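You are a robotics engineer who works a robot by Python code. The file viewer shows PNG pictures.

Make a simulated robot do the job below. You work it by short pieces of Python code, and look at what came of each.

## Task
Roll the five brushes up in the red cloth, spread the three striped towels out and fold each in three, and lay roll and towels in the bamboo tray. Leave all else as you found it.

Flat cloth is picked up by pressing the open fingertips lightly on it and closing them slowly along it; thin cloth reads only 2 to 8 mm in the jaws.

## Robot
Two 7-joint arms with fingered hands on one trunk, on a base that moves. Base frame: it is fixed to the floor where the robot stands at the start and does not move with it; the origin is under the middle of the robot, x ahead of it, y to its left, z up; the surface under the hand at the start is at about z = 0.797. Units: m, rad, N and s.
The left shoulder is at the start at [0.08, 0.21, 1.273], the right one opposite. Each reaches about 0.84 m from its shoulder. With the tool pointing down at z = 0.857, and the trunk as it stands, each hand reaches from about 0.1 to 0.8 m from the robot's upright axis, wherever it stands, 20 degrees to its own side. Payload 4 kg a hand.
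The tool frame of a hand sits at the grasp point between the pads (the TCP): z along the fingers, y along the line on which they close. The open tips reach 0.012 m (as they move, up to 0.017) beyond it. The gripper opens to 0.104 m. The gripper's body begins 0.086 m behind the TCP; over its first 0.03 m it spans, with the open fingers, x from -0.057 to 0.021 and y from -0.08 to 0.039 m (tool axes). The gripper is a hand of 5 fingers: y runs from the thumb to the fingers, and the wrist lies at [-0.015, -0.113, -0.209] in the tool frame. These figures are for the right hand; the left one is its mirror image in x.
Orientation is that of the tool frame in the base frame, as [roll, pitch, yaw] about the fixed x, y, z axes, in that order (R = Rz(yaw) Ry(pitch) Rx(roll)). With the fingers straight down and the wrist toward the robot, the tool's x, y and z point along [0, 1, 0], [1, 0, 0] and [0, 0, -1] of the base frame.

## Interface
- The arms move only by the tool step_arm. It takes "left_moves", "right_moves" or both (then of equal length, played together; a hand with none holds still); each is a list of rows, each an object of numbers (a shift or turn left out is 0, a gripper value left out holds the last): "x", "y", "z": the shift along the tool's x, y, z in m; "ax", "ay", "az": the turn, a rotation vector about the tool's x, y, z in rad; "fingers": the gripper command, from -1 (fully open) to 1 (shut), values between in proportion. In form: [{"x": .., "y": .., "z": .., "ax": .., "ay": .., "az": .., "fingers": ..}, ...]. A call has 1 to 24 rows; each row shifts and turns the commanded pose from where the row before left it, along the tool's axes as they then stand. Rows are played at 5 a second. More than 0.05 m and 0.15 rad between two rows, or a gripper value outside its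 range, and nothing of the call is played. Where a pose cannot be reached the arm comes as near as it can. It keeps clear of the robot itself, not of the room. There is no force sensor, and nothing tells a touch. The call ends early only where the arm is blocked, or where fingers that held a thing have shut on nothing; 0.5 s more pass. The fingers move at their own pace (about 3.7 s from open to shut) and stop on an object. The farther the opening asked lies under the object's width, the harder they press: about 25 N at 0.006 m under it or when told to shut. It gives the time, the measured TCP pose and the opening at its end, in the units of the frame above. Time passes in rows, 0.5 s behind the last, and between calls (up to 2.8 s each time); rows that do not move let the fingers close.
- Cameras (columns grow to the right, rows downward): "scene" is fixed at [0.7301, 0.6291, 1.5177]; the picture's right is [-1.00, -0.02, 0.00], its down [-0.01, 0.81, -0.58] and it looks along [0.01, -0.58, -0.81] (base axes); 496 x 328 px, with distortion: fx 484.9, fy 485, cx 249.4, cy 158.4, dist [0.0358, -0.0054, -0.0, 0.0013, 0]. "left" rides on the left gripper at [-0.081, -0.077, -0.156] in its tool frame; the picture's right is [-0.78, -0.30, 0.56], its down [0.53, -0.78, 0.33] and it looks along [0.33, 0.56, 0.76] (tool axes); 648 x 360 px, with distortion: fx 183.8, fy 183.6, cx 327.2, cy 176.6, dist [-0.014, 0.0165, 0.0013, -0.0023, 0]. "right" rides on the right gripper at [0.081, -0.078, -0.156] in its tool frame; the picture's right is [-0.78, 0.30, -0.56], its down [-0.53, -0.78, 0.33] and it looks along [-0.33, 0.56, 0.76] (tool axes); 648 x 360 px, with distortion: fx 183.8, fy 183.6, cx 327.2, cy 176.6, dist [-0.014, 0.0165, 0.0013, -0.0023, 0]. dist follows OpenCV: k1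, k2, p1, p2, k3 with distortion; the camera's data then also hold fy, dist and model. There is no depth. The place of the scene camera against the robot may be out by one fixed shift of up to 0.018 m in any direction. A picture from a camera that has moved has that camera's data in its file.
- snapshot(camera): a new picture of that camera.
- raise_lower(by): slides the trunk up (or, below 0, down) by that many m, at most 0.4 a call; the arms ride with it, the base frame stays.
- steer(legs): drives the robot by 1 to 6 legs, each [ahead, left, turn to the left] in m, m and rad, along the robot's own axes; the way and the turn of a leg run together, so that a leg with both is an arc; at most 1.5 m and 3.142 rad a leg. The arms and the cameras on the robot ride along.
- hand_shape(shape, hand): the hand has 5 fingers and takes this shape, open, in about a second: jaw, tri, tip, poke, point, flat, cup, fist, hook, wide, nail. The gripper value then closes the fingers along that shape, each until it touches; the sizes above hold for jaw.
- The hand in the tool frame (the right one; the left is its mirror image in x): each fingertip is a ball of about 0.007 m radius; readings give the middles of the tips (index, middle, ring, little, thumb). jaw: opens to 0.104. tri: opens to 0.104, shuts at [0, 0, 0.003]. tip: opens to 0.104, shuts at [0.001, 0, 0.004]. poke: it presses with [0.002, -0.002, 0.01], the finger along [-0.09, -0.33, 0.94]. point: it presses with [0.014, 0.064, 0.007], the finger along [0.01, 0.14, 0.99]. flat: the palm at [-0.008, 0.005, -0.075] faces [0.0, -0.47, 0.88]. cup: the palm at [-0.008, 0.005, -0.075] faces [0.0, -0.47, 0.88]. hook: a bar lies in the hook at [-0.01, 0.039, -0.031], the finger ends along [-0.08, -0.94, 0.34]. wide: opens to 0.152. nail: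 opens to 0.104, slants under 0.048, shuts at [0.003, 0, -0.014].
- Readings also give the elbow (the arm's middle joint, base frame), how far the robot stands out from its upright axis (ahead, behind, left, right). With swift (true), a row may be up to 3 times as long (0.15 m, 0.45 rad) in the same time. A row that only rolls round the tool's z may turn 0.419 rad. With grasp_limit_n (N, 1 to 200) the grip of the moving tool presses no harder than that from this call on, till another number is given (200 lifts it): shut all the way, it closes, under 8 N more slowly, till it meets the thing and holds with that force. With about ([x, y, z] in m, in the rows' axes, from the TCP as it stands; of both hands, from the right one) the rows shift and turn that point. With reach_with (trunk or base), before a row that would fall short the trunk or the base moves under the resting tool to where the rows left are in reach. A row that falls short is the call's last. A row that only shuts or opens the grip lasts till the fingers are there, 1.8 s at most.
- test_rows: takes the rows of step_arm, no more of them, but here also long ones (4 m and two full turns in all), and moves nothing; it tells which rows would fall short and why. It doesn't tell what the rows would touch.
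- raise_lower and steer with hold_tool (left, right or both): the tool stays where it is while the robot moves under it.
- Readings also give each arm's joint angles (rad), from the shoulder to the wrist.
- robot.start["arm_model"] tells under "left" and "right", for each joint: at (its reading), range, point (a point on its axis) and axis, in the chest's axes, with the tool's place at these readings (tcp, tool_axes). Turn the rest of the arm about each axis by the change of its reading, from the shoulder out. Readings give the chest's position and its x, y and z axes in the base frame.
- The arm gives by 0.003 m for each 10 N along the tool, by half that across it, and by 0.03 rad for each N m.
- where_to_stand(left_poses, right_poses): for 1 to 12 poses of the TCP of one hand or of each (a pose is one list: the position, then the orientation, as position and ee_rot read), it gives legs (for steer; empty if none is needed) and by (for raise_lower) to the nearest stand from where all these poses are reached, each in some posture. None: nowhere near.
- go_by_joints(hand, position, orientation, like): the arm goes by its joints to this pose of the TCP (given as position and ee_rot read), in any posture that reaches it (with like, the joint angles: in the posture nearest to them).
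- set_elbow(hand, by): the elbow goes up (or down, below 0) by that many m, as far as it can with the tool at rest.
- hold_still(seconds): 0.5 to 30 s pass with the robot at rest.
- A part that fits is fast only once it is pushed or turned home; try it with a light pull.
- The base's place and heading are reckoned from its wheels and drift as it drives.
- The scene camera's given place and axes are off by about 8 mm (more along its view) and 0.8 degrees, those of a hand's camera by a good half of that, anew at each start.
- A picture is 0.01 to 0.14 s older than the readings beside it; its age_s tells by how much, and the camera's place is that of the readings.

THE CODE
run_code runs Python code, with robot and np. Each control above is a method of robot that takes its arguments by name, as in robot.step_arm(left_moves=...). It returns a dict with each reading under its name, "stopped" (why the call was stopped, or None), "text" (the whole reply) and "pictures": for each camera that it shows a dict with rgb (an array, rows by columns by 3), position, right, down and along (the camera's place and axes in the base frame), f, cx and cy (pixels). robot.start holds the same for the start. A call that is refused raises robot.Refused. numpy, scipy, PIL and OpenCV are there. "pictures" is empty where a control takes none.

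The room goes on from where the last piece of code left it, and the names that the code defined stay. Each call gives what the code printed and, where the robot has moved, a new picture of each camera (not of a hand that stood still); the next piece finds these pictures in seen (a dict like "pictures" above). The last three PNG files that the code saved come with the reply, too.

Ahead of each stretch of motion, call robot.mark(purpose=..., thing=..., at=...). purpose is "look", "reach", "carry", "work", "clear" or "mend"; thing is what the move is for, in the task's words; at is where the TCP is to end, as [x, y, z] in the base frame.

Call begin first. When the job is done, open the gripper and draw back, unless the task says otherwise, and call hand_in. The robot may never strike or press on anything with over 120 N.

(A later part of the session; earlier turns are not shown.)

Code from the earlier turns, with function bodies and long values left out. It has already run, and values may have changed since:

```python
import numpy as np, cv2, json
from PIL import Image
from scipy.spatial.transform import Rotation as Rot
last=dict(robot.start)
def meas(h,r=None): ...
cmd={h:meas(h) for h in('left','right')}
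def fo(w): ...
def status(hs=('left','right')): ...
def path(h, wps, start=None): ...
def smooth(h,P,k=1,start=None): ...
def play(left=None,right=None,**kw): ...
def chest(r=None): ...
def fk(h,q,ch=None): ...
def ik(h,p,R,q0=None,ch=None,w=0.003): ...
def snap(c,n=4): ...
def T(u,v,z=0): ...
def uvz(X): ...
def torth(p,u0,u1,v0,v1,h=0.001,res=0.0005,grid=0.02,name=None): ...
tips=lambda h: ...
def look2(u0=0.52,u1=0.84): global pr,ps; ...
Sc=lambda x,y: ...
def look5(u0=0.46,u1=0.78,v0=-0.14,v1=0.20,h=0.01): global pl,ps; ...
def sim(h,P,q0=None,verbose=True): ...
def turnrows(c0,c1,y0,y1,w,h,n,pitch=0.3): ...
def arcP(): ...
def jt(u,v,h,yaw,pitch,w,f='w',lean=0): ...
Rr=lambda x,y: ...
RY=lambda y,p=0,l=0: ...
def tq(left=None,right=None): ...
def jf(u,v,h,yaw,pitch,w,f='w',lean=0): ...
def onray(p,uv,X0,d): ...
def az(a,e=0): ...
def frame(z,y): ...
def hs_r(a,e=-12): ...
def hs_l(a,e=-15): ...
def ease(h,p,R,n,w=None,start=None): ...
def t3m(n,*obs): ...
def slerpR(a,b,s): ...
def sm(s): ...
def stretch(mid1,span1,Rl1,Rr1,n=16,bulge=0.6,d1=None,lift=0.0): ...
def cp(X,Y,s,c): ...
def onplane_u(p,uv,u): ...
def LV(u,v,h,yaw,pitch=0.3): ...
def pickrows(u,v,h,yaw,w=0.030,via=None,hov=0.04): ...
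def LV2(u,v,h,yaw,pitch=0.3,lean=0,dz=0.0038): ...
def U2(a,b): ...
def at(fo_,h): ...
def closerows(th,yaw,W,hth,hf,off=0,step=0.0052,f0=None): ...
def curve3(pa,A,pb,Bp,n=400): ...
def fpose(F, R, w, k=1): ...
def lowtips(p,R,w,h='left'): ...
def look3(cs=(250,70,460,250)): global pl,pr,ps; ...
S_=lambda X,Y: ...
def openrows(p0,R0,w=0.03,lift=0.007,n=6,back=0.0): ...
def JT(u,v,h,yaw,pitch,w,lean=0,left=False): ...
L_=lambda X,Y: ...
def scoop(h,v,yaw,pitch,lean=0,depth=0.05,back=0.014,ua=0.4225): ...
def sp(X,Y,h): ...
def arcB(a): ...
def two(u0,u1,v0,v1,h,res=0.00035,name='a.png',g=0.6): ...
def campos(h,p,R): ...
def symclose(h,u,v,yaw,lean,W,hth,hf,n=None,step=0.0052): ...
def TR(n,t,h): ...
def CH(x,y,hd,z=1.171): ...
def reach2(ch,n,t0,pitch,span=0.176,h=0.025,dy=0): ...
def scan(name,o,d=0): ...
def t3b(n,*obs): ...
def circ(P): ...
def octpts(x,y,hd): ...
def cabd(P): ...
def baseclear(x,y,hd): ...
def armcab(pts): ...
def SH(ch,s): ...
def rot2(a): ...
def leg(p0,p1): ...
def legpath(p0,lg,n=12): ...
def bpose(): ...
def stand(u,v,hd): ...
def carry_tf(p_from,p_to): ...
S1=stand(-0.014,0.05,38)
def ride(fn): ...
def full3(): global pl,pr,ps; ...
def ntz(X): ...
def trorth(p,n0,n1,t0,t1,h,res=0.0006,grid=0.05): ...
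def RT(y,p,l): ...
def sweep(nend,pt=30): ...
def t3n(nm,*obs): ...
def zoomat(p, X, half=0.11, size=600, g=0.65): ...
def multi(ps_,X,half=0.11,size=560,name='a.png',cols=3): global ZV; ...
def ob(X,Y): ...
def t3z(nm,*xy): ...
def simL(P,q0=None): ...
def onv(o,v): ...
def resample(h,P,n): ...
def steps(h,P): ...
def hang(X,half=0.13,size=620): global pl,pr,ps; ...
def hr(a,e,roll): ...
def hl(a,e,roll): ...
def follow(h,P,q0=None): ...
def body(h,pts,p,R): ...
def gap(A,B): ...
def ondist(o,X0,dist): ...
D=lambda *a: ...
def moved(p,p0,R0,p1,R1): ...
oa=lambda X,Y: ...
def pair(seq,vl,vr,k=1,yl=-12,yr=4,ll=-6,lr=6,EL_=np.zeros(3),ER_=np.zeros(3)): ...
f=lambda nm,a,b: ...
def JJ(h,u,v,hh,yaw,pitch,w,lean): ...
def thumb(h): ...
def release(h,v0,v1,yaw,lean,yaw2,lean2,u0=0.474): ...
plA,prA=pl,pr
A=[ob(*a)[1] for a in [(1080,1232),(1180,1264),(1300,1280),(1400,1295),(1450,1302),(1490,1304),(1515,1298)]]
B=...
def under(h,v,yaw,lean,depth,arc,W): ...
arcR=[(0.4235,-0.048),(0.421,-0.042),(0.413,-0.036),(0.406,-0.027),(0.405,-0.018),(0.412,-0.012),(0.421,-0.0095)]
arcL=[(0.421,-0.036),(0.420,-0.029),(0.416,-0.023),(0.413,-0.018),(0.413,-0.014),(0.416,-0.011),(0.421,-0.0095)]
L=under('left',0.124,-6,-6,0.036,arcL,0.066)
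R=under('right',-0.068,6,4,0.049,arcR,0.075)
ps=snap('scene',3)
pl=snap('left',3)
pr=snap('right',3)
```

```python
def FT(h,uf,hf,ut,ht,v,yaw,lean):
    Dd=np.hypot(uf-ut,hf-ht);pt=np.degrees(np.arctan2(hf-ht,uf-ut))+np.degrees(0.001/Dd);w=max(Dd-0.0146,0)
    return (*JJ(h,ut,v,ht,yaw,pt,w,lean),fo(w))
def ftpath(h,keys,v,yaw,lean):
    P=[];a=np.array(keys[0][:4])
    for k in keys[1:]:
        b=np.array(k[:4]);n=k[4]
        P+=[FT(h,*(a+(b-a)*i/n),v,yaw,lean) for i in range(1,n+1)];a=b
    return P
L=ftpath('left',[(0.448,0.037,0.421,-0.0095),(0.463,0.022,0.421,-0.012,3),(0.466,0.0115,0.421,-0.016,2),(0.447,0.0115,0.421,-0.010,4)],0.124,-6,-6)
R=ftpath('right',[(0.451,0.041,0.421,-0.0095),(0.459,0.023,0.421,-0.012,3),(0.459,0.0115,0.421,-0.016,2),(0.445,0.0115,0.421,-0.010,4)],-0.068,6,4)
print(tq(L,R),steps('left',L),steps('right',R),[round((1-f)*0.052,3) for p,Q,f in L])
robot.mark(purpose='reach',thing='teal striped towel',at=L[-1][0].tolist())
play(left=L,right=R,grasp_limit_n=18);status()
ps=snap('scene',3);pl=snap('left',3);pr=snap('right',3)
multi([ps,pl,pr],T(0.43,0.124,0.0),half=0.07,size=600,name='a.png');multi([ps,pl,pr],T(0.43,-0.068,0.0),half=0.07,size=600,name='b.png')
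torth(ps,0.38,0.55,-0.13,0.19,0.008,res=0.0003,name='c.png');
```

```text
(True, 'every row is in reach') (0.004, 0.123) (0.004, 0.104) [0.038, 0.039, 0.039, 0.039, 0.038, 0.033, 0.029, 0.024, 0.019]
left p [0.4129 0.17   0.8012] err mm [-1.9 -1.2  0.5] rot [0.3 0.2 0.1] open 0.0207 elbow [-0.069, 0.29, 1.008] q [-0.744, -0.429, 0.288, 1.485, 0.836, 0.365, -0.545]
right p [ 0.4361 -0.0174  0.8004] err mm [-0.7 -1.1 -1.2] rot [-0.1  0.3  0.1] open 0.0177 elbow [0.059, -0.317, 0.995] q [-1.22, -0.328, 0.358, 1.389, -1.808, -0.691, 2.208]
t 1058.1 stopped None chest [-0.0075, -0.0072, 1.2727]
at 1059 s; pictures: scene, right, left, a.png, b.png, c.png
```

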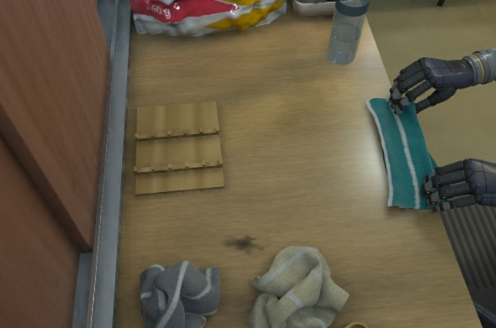

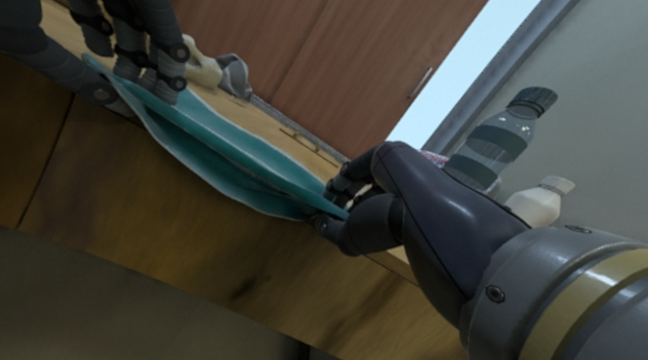

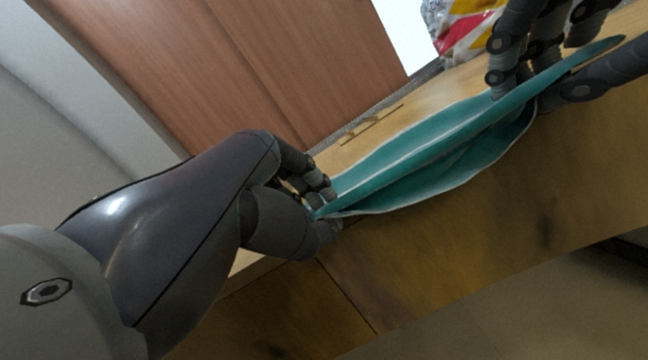

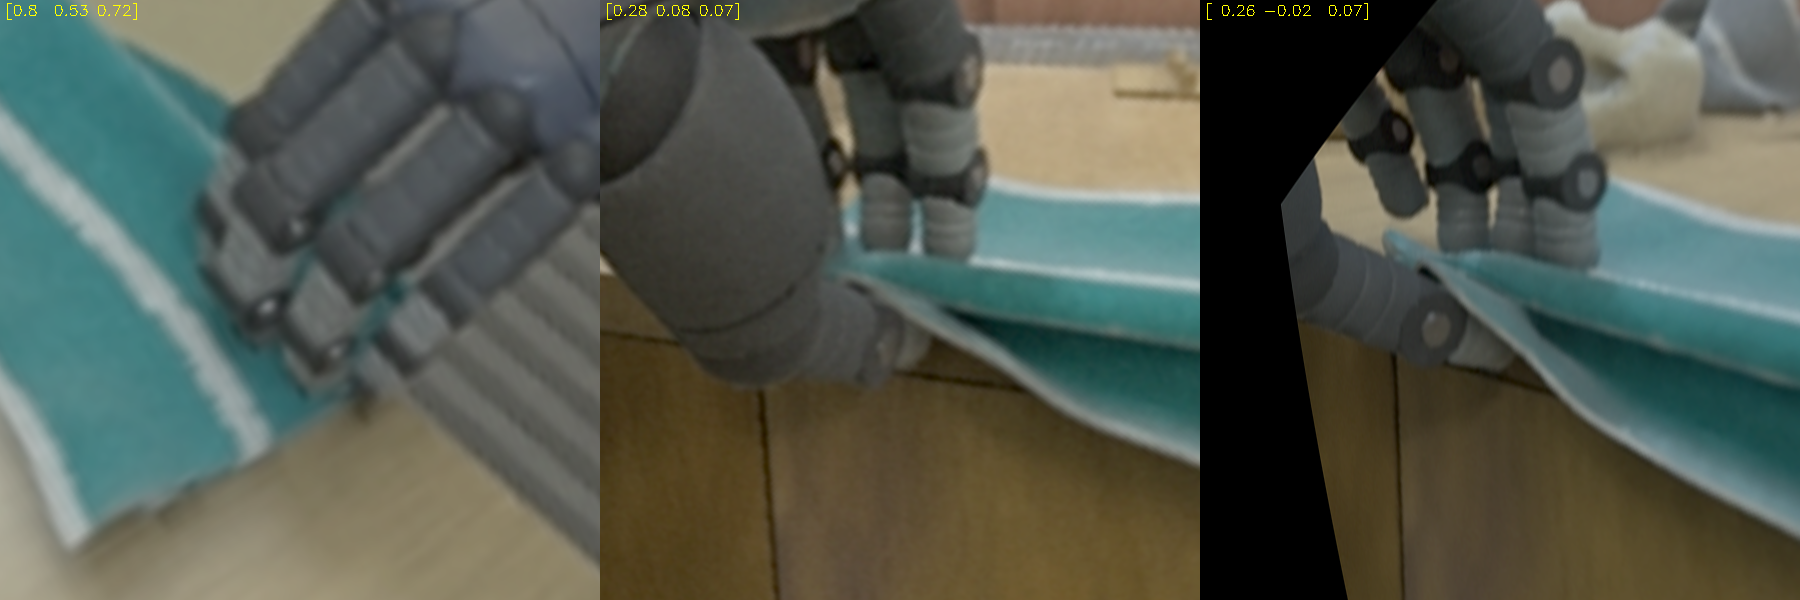

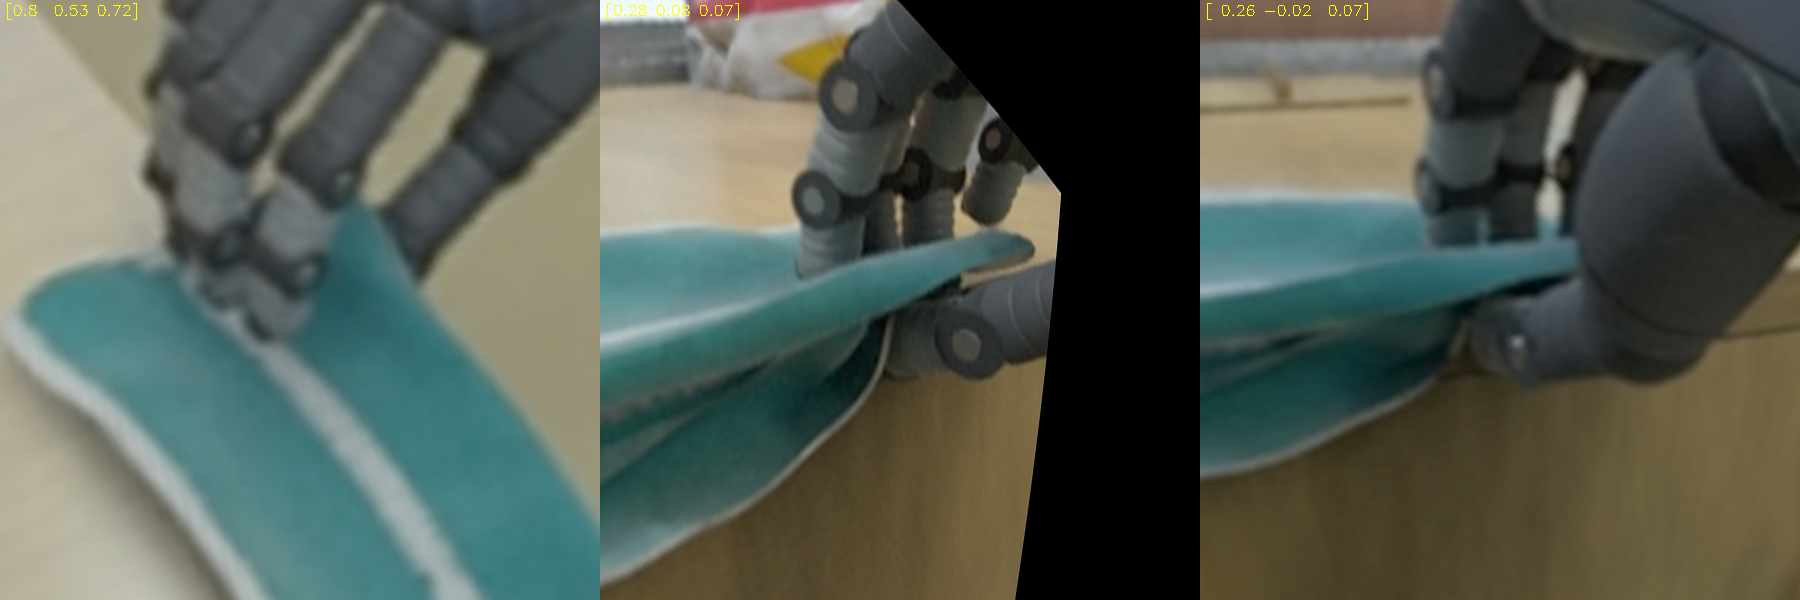

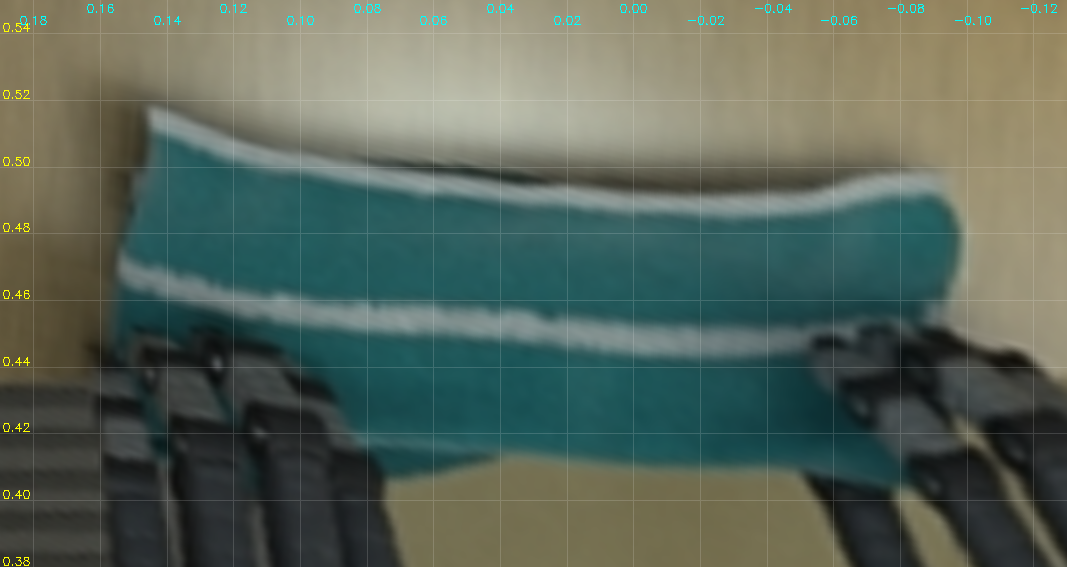

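```python
pl=snap('left',6);pr=snap('right',6)
multi([pl,pr],T(0.42,-0.062,-0.004),half=0.04,size=800,cols=2,name='a.png')
multi([pl,pr],T(0.42,0.03,-0.004),half=0.15,size=800,cols=2,name='b.png')
```

```text
at 1059 s; pictures: a.png, b.png
```

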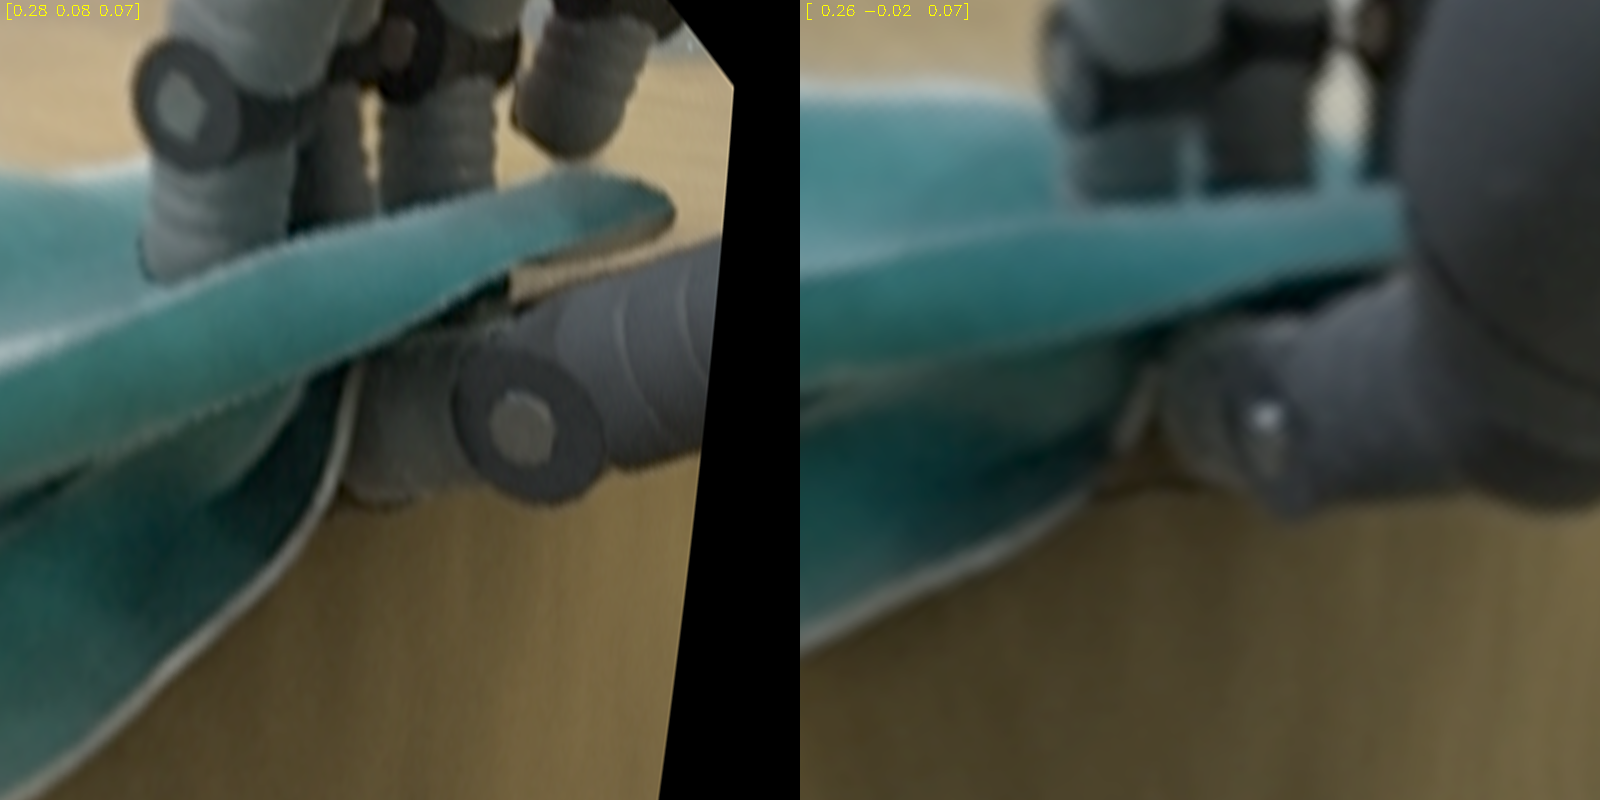

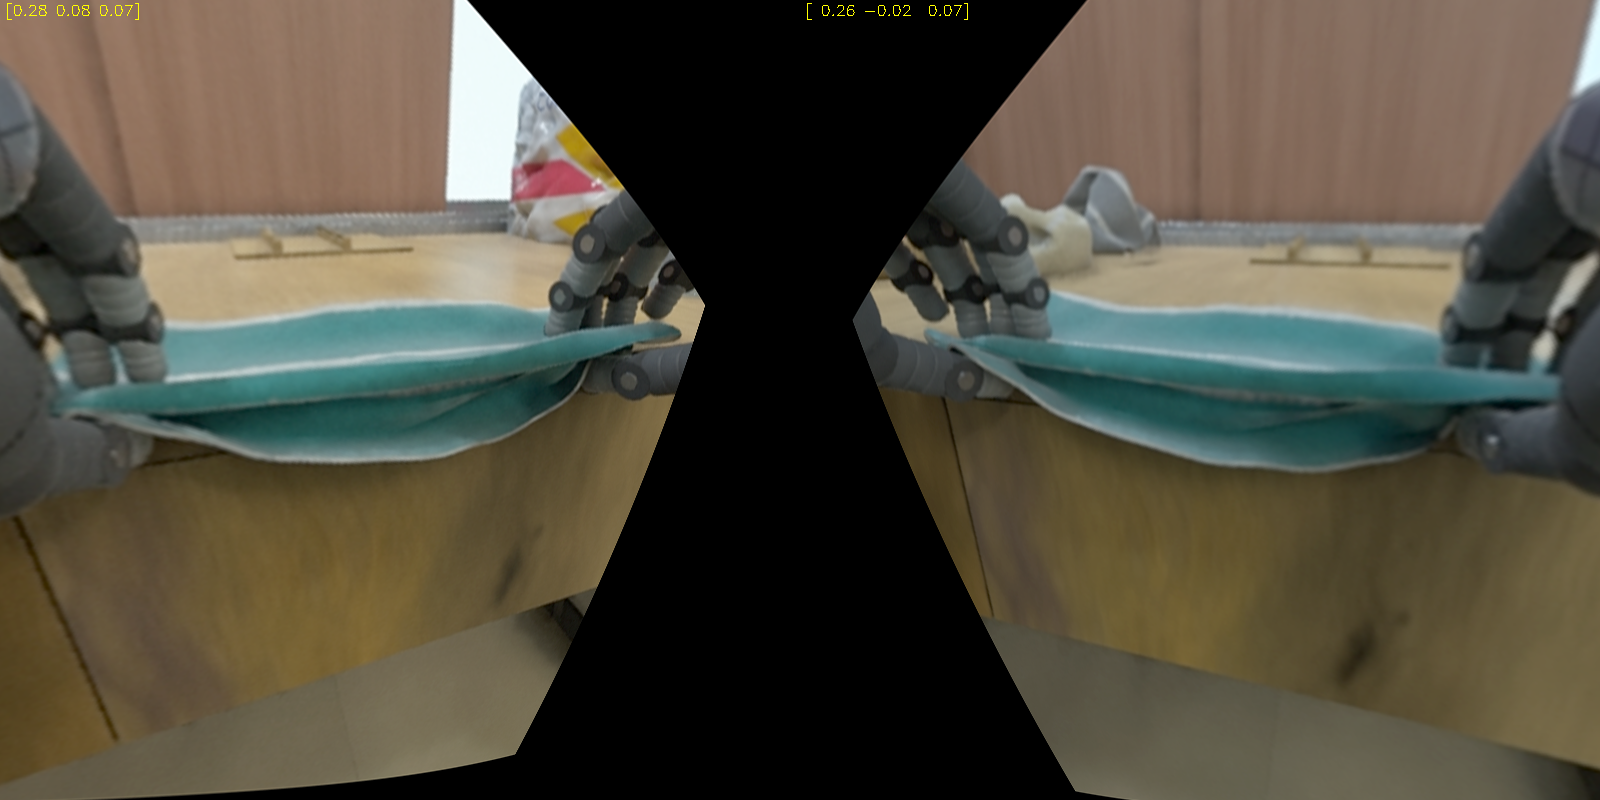

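```python
def shutrows(h,keys,v,yaw,lean):
    P=ftpath(h,keys,v,yaw,lean)
    return [(p,Q,f if f<fo(0.0125) else 1.0) for p,Q,f in P]
L=shutrows('left',[(0.447,0.0115,0.421,-0.010),(0.438,0.0115,0.418,-0.007,2),(0.430,0.0115,0.411,-0.0065,2),(0.425,0.0105,0.411,-0.002,2),(0.425,0.0105,0.411,-0.002,2)],0.124,-6,-6)
R=shutrows('right',[(0.445,0.0115,0.421,-0.010),(0.438,0.0115,0.417,-0.0065,2),(0.430,0.0115,0.410,-0.0055,2),(0.425,0.0105,0.411,-0.002,2),(0.425,0.0105,0.411,-0.002,2)],-0.068,6,4)
print(tq(L,R),steps('left',L),steps('right',R),[round((1-f)*0.052,3) for p,Q,f in L],[round((1-f)*0.052,3) for p,Q,f in R])
L=[(p,Q,None if i in(2,3) else f) for i,(p,Q,f) in enumerate(L)];R=[(p,Q,None if i in(2,3) else f) for i,(p,Q,f) in enumerate(R)]
robot.mark(purpose='reach',thing='teal striped towel',at=L[-1][0].tolist())
play(left=L,right=R,grasp_limit_n=18);status()
ps=snap('scene',3);pl=snap('left',3);pr=snap('right',3)
multi([ps,pl,pr],T(0.415,0.124,0.0),half=0.06,size=600,name='a.png');multi([ps,pl,pr],T(0.415,-0.068,0.0),half=0.06,size=600,name='b.png')
multi([ps,pl,pr],T(0.42,0.03,-0.004),half=0.15,size=640,cols=3,name='c.png')
```

```text
(True, 'every row is in reach') (0.004, 0.035) (0.004, 0.023) [0.016, 0.013, 0.0, 0.0, 0.0, 0.0, 0.0, 0.0] [0.015, 0.013, 0.0, 0.0, 0.0, 0.0, 0.0, 0.0]
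left p [0.3968 0.1696 0.8046] err mm [-1.9 -0.4  0.5] rot [0.2 0.4 0.1] open 0.0072 elbow [-0.075, 0.303, 1.015] q [-0.787, -0.475, 0.258, 1.468, 0.794, 0.503, -0.478]
right p [ 0.4205 -0.019   0.8052] err mm [-1.4 -0.4  0.1] rot [-0.3  0.3  0. ] open 0.0 elbow [0.058, -0.327, 0.999] q [-1.222, -0.363, 0.298, 1.41, -1.813, -0.764, 2.224]
t 1061.4 stopped None chest [-0.0083, -0.0074, 1.2727]
at 1061 s; pictures: scene, right, left, a.png, b.png, c.png
```

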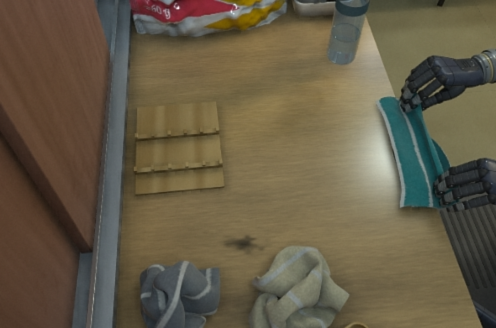

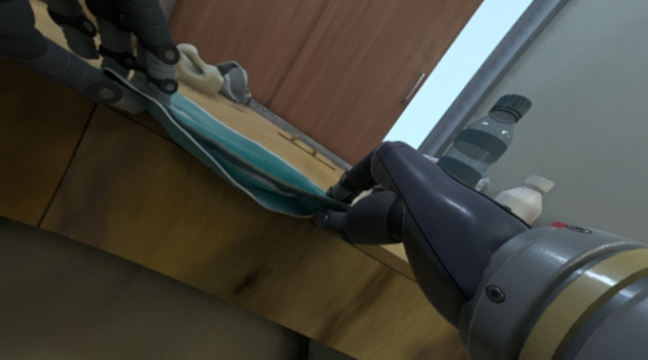

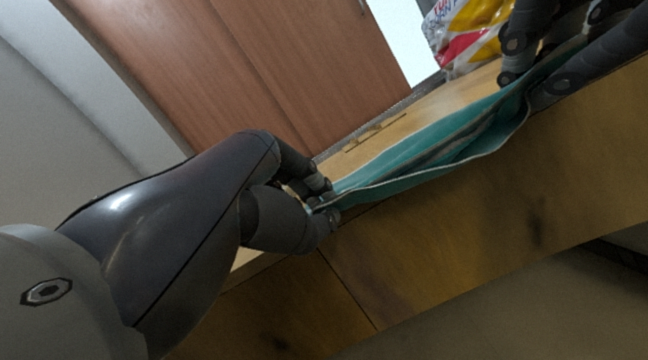

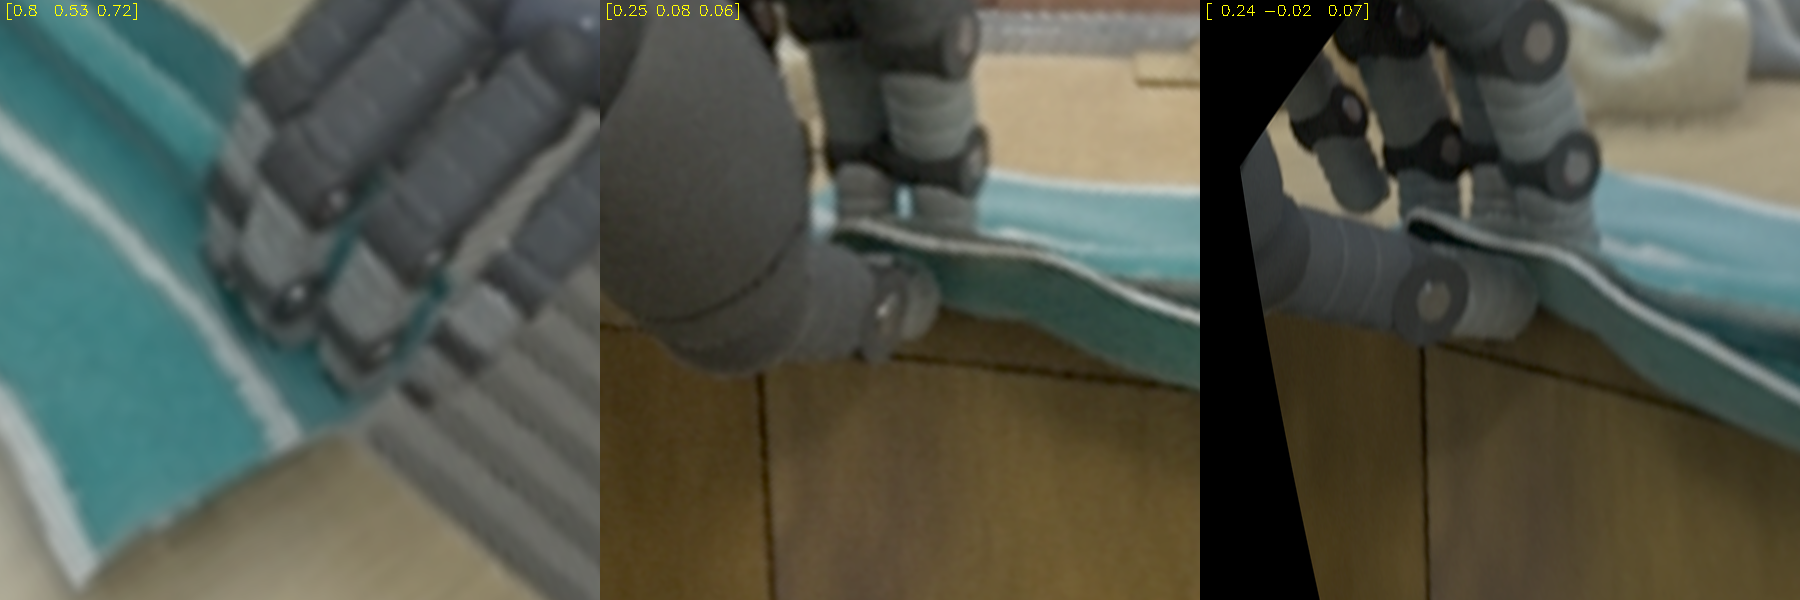

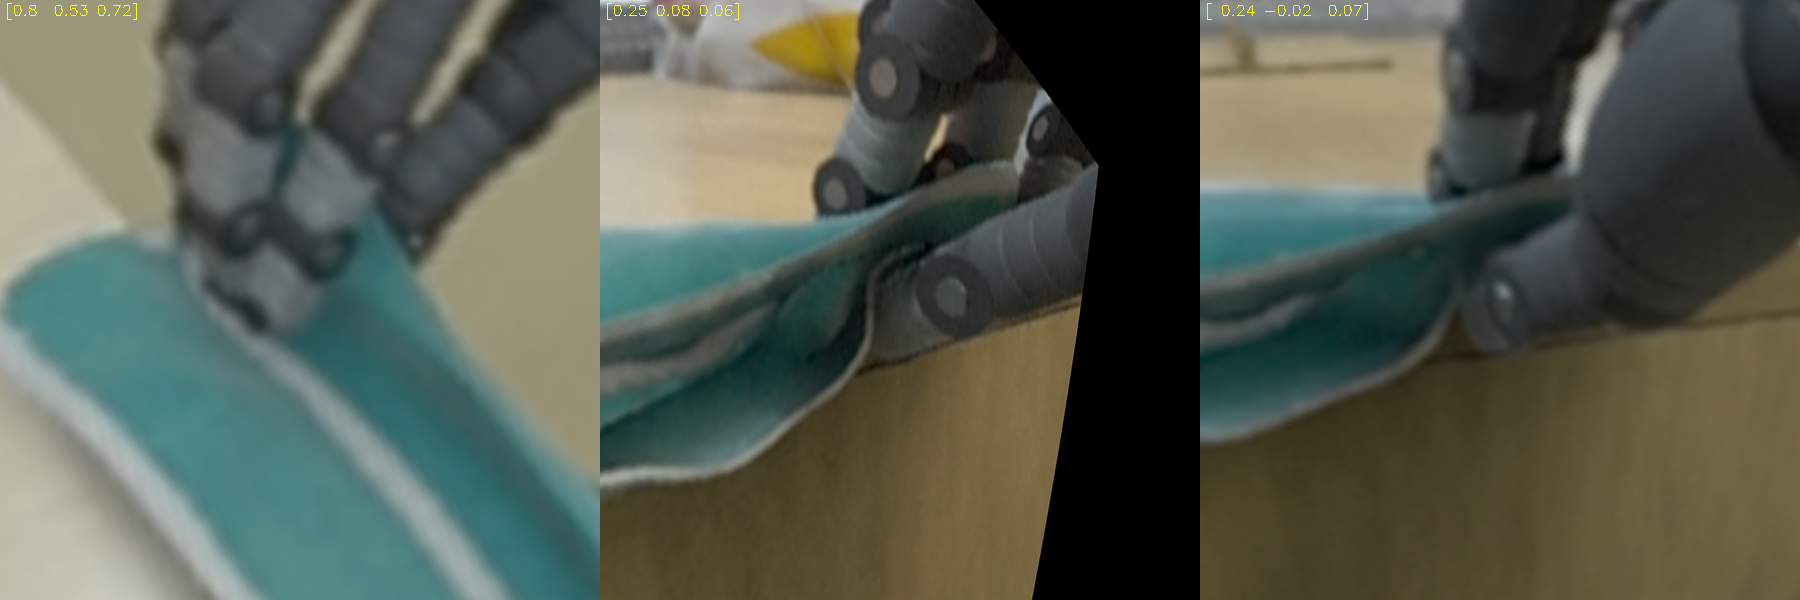

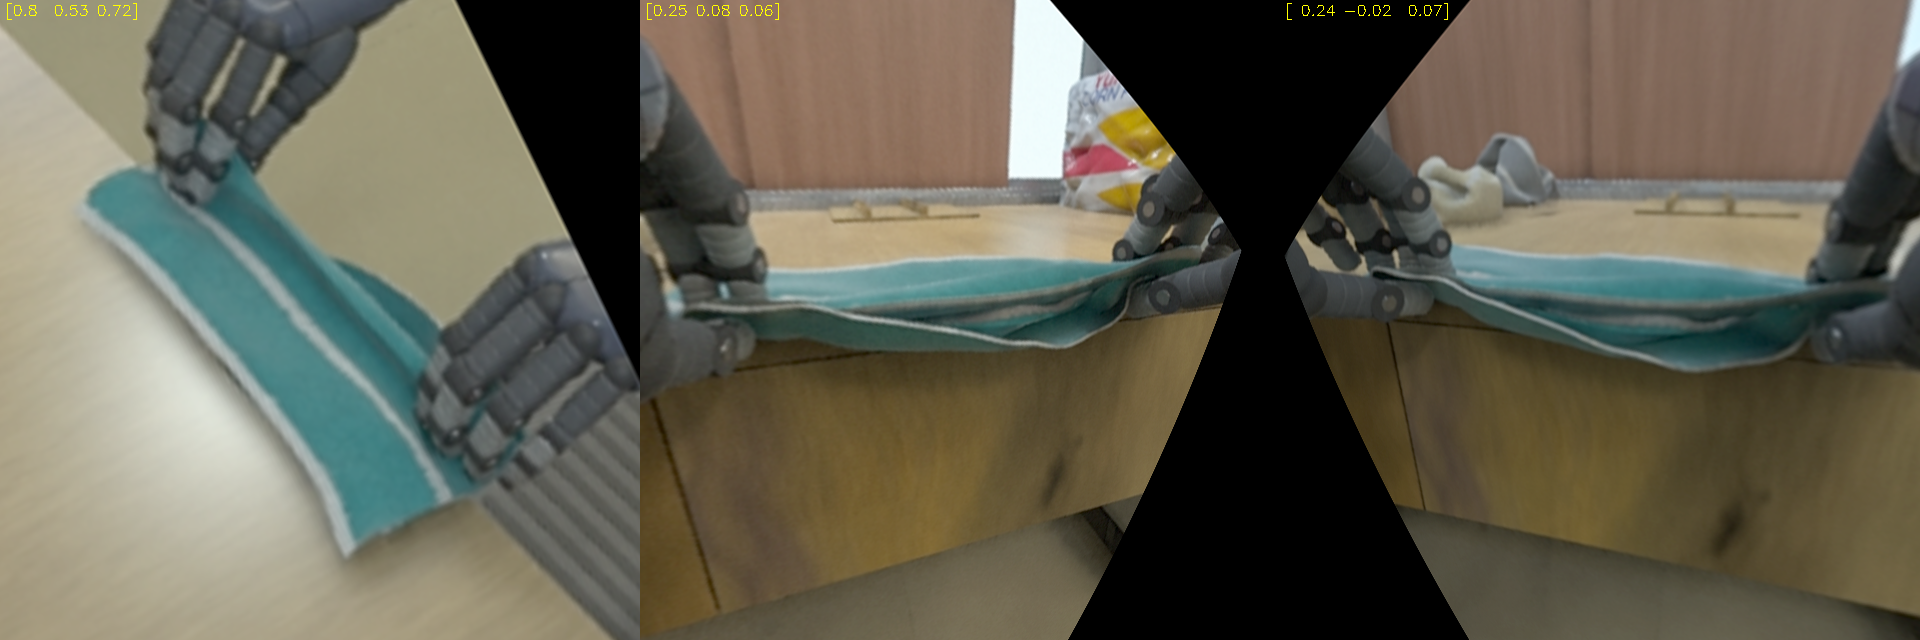

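```python
for h in('left','right'):
    p,Q=meas(h);print(h,[(Q.T@(t-p)).round(4).tolist() for t in tips(h)])
print(last['text'][:1500])
```

```text
left [[-0.0057, 0.0099, 0.0027], [0.0115, 0.0086, 0.0032], [0.0285, 0.0059, -0.0009], [0.043, 0.0076, -0.0122], [-0.0007, -0.0055, 0.0009]]
right [[0.0044, 0.0084, 0.0051], [-0.0099, 0.0074, 0.0053], [-0.0281, -0.0003, 0.0011], [-0.043, 0.0013, -0.0129], [0.0004, -0.0075, 0.0039]]
clock: 1061.4
left_position: [0.3968, 0.1696, 0.8046]
left_ee_rot: [2.361, 0.068, 1.509]
left_opening: 0.0072
left_shape: jaw
left_fingertips: [[-0.0057, 0.0099, 0.0027], [0.0115, 0.0086, 0.0032], [0.0285, 0.0059, -0.0009], [0.043, 0.0076, -0.0122], [-0.0007, -0.0055, 0.0009]]
left_joint angles: [-0.787, -0.475, 0.258, 1.468, 0.794, 0.503, -0.478]
left_elbow: [-0.075, 0.303, 1.015]
right_position: [0.4205, -0.019, 0.8052]
right_ee_rot: [2.353, -0.054, 1.842]
right_opening: 0.0
right_shape: jaw
right_fingertips: [[0.0044, 0.0084, 0.0051], [-0.0099, 0.0074, 0.0053], [-0.0281, -0.0003, 0.0011], [-0.043, 0.0013, -0.0129], [0.0004, -0.0075, 0.0039]]
right_joint angles: [-1.222, -0.363, 0.298, 1.41, -1.813, -0.764, 2.224]
right_elbow: [0.058, -0.327, 0.999]
left joints allow a turn about the tool's z of: [1.396, -2.443]
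right joints allow a turn about the tool's z of: [2.094, -1.222]
trunk travel left (down, up): [-0.648, 0.192]
robot x, y, heading: [-0.0089, -0.0093, 0.106]
stands out: [0.45, 0.27, 0.39, 0.4]
chest position: [-0.0083, -0.0074, 1.2727]
chest axes: [[0.9943, 0.1066, -0.0003], [-0.1066, 0.9943, 0.0], [0.0003, 0.0001, 1.0]]
at 1061 s; pictures: none, as the robot has not moved
```

```python
def chat(S,z):
    b=bpose();c,C=chest();Rz=Rot.from_euler('z',S[2]-b[2]).as_matrix()
    c2=np.r_[S[:2],0]+Rz@(c-np.r_[b[:2],0]);c2[2]=z;return c2,Rz@C
for z in(1.272,1.2,1.13,1.06):
    ch=chat(S1,z);print('z',z)
    for n,hh,pt in[(-0.15,0.18,40),(-0.085,0.08,40),(-0.11,0.025,30),(0.0,0.04,40),(0.07,0.05,50)]:
        o=[]
        for h,t,y,l in(('left',0.096,-6,-6),('right',-0.096,6,4)):
            q,e,er,pts=ik(h,TR(n,t,hh),RT(y,pt,l),None,ch);o.append('%s e %.3f q4 %.2f'%(h[0],e,q[3])+(' cab %.3f'%armcab(pts) if h=='left' else ''))
        print('  ',n,hh,pt,o)
f=carry_tf(S1,bpose())
for h,t,y,l in(('left',0.096,-6,-6),('right',-0.096,6,4)):
    for n in(-0.15,-0.22):
        p,Q=f(TR(n,t,0.18),RT(y,40,l));print(h,n,uvz(p).round(3))
```

```text
z 1.272
   -0.15 0.18 40 ['l e 0.000 q4 1.22 cab 0.046', 'r e 0.000 q4 1.19']
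   -0.085 0.08 40 ['l e 0.000 q4 0.47 cab 0.066', 'r e 0.001 q4 0.47']
   -0.11 0.025 30 ['l e 0.000 q4 0.42 cab 0.057', 'r e 0.000 q4 0.40']
   0.0 0.04 40 ['l e 0.064 q4 0.06 cab 0.068', 'r e 0.064 q4 0.06']
   0.07 0.05 50 ['l e 0.123 q4 0.06 cab 0.075', 'r e 0.122 q4 0.06']
z 1.2
   -0.15 0.18 40 ['l e 0.000 q4 1.36 cab 0.051', 'r e 0.000 q4 1.33']
   -0.085 0.08 40 ['l e 0.000 q4 0.79 cab 0.051', 'r e 0.000 q4 0.78']
   -0.11 0.025 30 ['l e 0.000 q4 0.77 cab 0.051', 'r e 0.000 q4 0.75']
   0.0 0.04 40 ['l e 0.032 q4 0.06 cab 0.063', 'r e 0.030 q4 0.06']
   0.07 0.05 50 ['l e 0.092 q4 0.06 cab 0.072', 'r e 0.090 q4 0.06']
z 1.13
   -0.15 0.18 40 ['l e 0.000 q4 1.44 cab 0.055', 'r e 0.000 q4 1.41']
   -0.085 0.08 40 ['l e 0.000 q4 0.97 cab 0.054', 'r e 0.000 q4 0.96']
   -0.11 0.025 30 ['l e 0.000 q4 0.97 cab 0.057', 'r e 0.000 q4 0.96']
   0.0 0.04 40 ['l e 0.006 q4 0.06 cab 0.057', 'r e 0.003 q4 0.06']
   0.07 0.05 50 ['l e 0.066 q4 0.06 cab 0.068', 'r e 0.064 q4 0.06']
z 1.06
   -0.15 0.18 40 ['l e 0.000 q4 1.46 cab 0.059', 'r e 0.000 q4 1.43']
   -0.085 0.08 40 ['l e 0.000 q4 1.08 cab 0.060', 'r e 0.000 q4 1.08']
   -0.11 0.025 30 ['l e 0.000 q4 1.10 cab 0.061', 'r e 0.000 q4 1.09']
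   0.0 0.04 40 ['l e 0.000 q4 0.35 cab 0.053', 'r e 0.000 q4 0.39']
   0.07 0.05 50 ['l e 0.046 q4 0.06 cab 0.065', 'r e 0.043 q4 0.06']
left -0.15 [0.697 0.168 0.18 ]
left -0.22 [0.627 0.173 0.18 ]
right -0.15 [ 0.682 -0.024  0.18 ]
right -0.22 [ 0.612 -0.018  0.18 ]
at 1061 s; pictures: none, as the robot has not moved
```

```python
f=carry_tf(S1,bpose())
def liftcarry(hs=0.096,n=-0.10,hh=0.20):
    out=[]
    for h,t,y,l in(('left',hs,-6,-6),('right',-hs,6,4)):
        p,Q=f(TR(n,t,hh),RT(y,40,l));p0,Q0=cmd[h]
        P=path(h,[(p0+D(0.004,0,0.03),Q0,None,2),(p0+D(0.04,0,0.10),slerpR(Q0,Q,0.2),None,3)])
        P+=ease(h,p,Q,10,start=P[-1]);out.append(smooth(h,P,2))
    return out
L,R=liftcarry()
print(tq(L,R),steps('left',L),steps('right',R));simL(L);sim('right',R)
print([round(np.linalg.norm(a[0]-b[0]),3) for a,b in zip(L,R)])
```

```text
(True, 'every row is in reach') (0.037, 0.011) (0.035, 0.011)
L err 0.0000 cab 0.135 margin 0.67 elbow [0.25 0.18 0.23] [-0.08  0.69  0.32  1.01  0.74 -0.56 -0.88]
err 0.0000 bottle 0.094 margin 0.67 elbow_h 0.18 q [-0.57  0.72  0.45  1.   -0.6  -0.33  0.36]
[np.float64(0.19), np.float64(0.19), np.float64(0.19), np.float64(0.19), np.float64(0.19), np.float64(0.19), np.float64(0.19), np.float64(0.19), np.float64(0.191), np.float64(0.191), np.float64(0.191), np.float64(0.191), np.float64(0.192), np.float64(0.192), np.float64(0.192)]
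at 1061 s; pictures: scene
```

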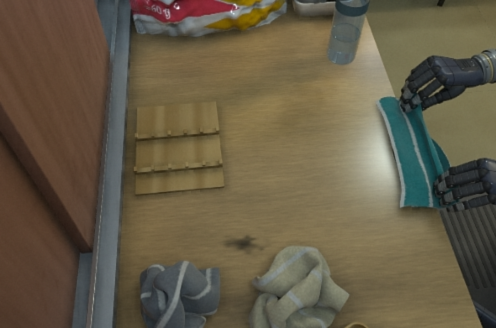

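```python
L,R=liftcarry(hs=0.095)
robot.mark(purpose='carry',thing='teal striped towel',at=L[-1][0].tolist())
play(left=L,right=R);status()
hang((cmd['left'][0]+cmd['right'][0])/2+D(0.01,0,-0.02),0.16,640)
```

```text
left p [0.724  0.2469 0.9944] err mm [ 0.8  0.7 -2.6] rot [ 0.3  0.  -0.1] open 0.0 elbow [0.218, 0.229, 1.025] q [0.017, 0.668, 0.122, 1.033, 0.747, -0.518, -0.763]
right p [0.7292 0.0555 0.9966] err mm [-0.8 -0.9 -0.4] rot [-0.2  0.4  0.1] open 0.0 elbow [0.225, -0.084, 1.033] q [-0.593, 0.705, 0.485, 1.035, -0.56, -0.333, 0.316]
t 1065.5 stopped None chest [-0.0049, -0.0063, 1.273]
at 1066 s; pictures: scene, right, left, a.png
```

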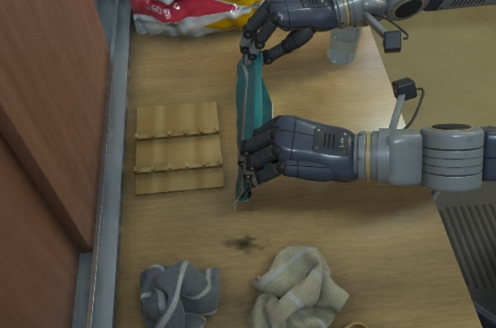

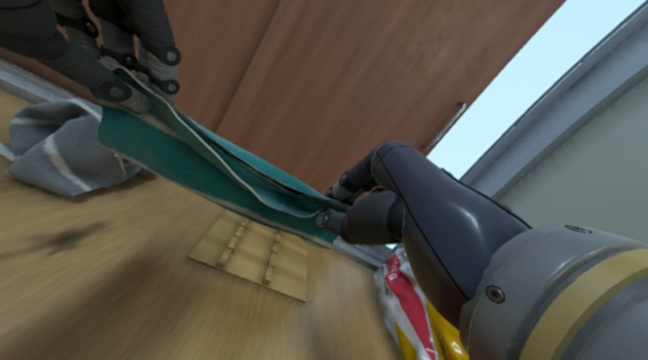

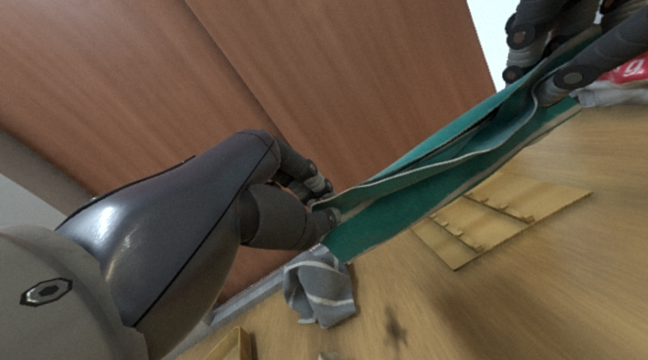

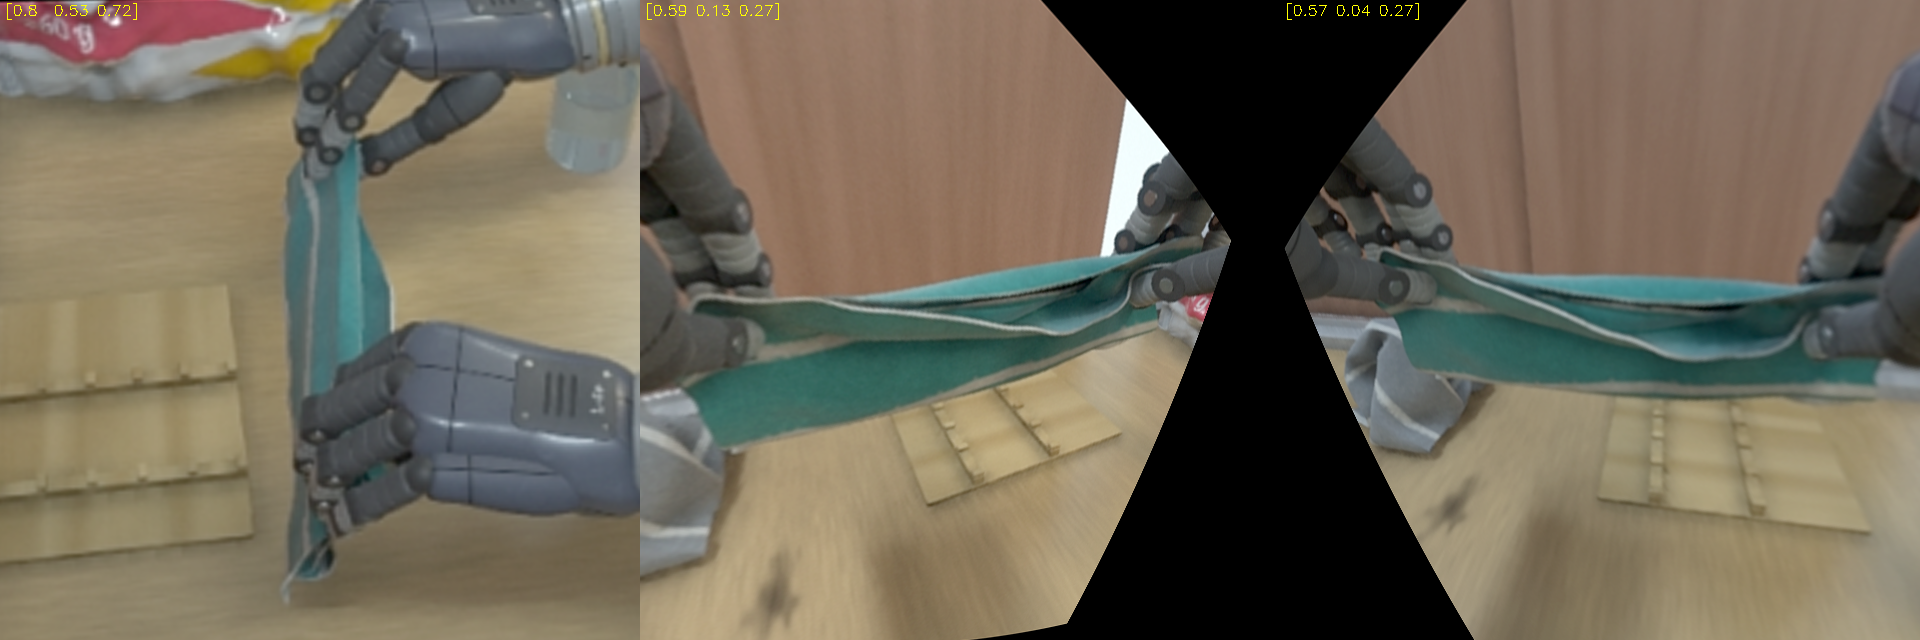

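```python
print(uvz(cmd['left'][0]),uvz(cmd['right'][0]))
t3z('fold1 L',(718,446),(1412,368),(305,578));t3z('hem mid',(1050,334),(1670,358),(390,300))
wp=[bpose(),stand(-0.022,0.022,21),S1];lg=[leg(a,b) for a,b in zip(wp,wp[1:])];print(lg,[baseclear(*w) for w in wp])
q=np.array(last['left_joint angles'])
print([round(armcab(fk('left',q,chat(w,1.272))[2]),3) for w in wp])
```

```text
[0.7464 0.1628 0.2   ] [ 0.7317 -0.0266  0.2   ]
fold1 L [0.765 0.188 0.129] [1.9 3.3 4.9]
hem mid [0.714 0.04  0.178] [ 5.3  8.6 13.2]
[[-0.008333146772686633, 0.03157706490054013, 0.26051914291880923], [0.01837182602779007, 0.022731576890725698, 0.29670597283903605]] [(np.float64(0.04348423346125971), np.float64(0.2576913521422438)), (np.float64(0.0331879486763032), np.float64(0.22794974915726074)), (np.float64(0.00872388897212592), np.float64(0.20051544350136236))]
[np.float64(0.21), np.float64(0.163), np.float64(0.048)]
at 1066 s; pictures: none, as the robot has not moved
```

```python
for S in[stand(-0.028,0.048,38),stand(-0.028,0.04,36),stand(-0.03,0.035,36),stand(-0.025,0.03,35)]:
    ch=chat(S,1.172);o=[]
    for n,hh,pt in[(-0.085,0.08,40),(-0.11,0.025,30)]:
        for h,t,y,l in(('left',0.096,-6,-6),('right',-0.096,6,4)):
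            q2,e,er,pts=ik(h,TR(n,t,hh),RT(y,pt,l),None,ch);o.append('%s e %.3f q4 %.2f'%(h[0],e,q2[3])+(' cab %.3f'%armcab(pts) if h=='left' else ''))
    f2=carry_tf(bpose(),S)
    print(np.round(baseclear(*S),3),o,[ntz(f2(*cmd[h])[0]).round(3) for h in('left','right')],round(armcab(fk('left',q,chat(S,1.272))[2]),3))
```

```text
[0.021 0.203] ['l e 0.000 q4 0.81 cab 0.044', 'r e 0.000 q4 0.82', 'l e 0.000 q4 0.81 cab 0.045', 'r e 0.000 q4 0.80'] [array([-0.113,  0.1  ,  0.2  ]), array([-0.113, -0.09 ,  0.2  ])] 0.041
[0.026 0.21 ] ['l e 0.000 q4 0.83 cab 0.050', 'r e 0.000 q4 0.72', 'l e 0.000 q4 0.82 cab 0.050', 'r e 0.000 q4 0.70'] [array([-0.109,  0.067,  0.2  ]), array([-0.116, -0.123,  0.2  ])] 0.06
[0.031 0.215] ['l e 0.000 q4 0.80 cab 0.052', 'r e 0.000 q4 0.68', 'l e 0.000 q4 0.79 cab 0.051', 'r e 0.000 q4 0.67'] [array([-0.114,  0.063,  0.2  ]), array([-0.12 , -0.127,  0.2  ])] 0.063
[0.03 0.22] ['l e 0.000 q4 0.83 cab 0.056', 'r e 0.000 q4 0.65', 'l e 0.000 q4 0.82 cab 0.056', 'r e 0.000 q4 0.63'] [array([-0.108,  0.043,  0.2  ]), array([-0.118, -0.146,  0.2  ])] 0.077
at 1066 s; pictures: none, as the robot has not moved
```

```python
S1b=stand(-0.028,0.047,37.7)
wp=[bpose(),stand(-0.026,0.02,21),S1b];lg=[leg(a,b) for a,b in zip(wp,wp[1:])]
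robot.mark(purpose='carry',thing='teal striped towel',at=TR(-0.11,0.095,0.1).tolist())
ride(lambda:robot.steer(legs=lg));print(baseclear(*bpose()),[ntz(cmd[h][0]).round(3) for h in('left','right')])
```

```text
stopped None base [-0.03   0.052] 37.9 chest z 1.273
(np.float64(0.021126499021882544), np.float64(0.19886832684626315)) [array([-0.113,  0.098,  0.2  ]), array([-0.114, -0.092,  0.2  ])]
at 1068 s; pictures: scene, right, left
```

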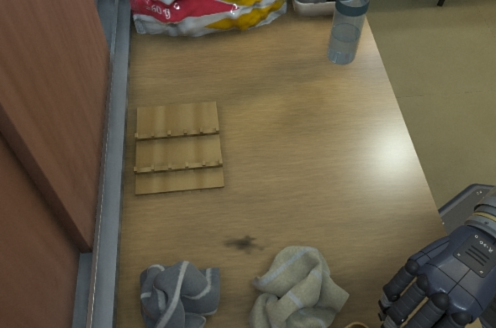

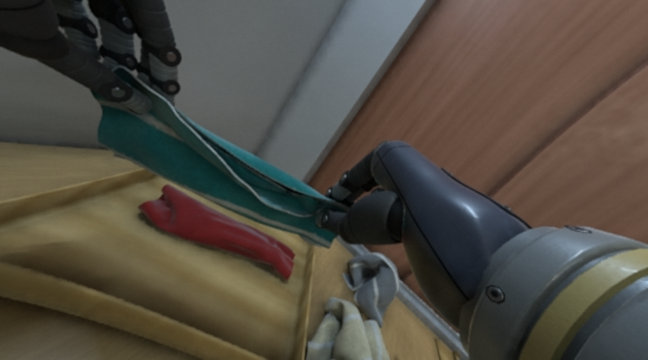

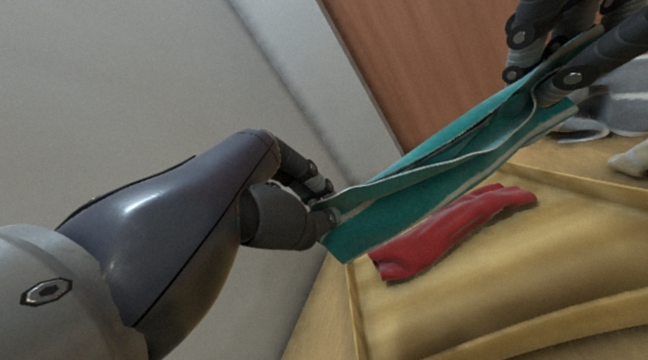

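```python
pl=snap('left',3);pr=snap('right',3)
Image.fromarray(np.vstack([np.hstack([trorth(p,-0.2,0.1,-0.2,0.2,hh,0.0005,0.02) for p in(pl,pr)]) for hh in(0.035,0.010)])).save('a.png')
multi([pl,pr],(cmd['left'][0]+cmd['right'][0])/2+D(0.0,0,-0.03),half=0.17,size=800,cols=2,name='b.png')
```

```text
at 1068 s; pictures: a.png, b.png
```

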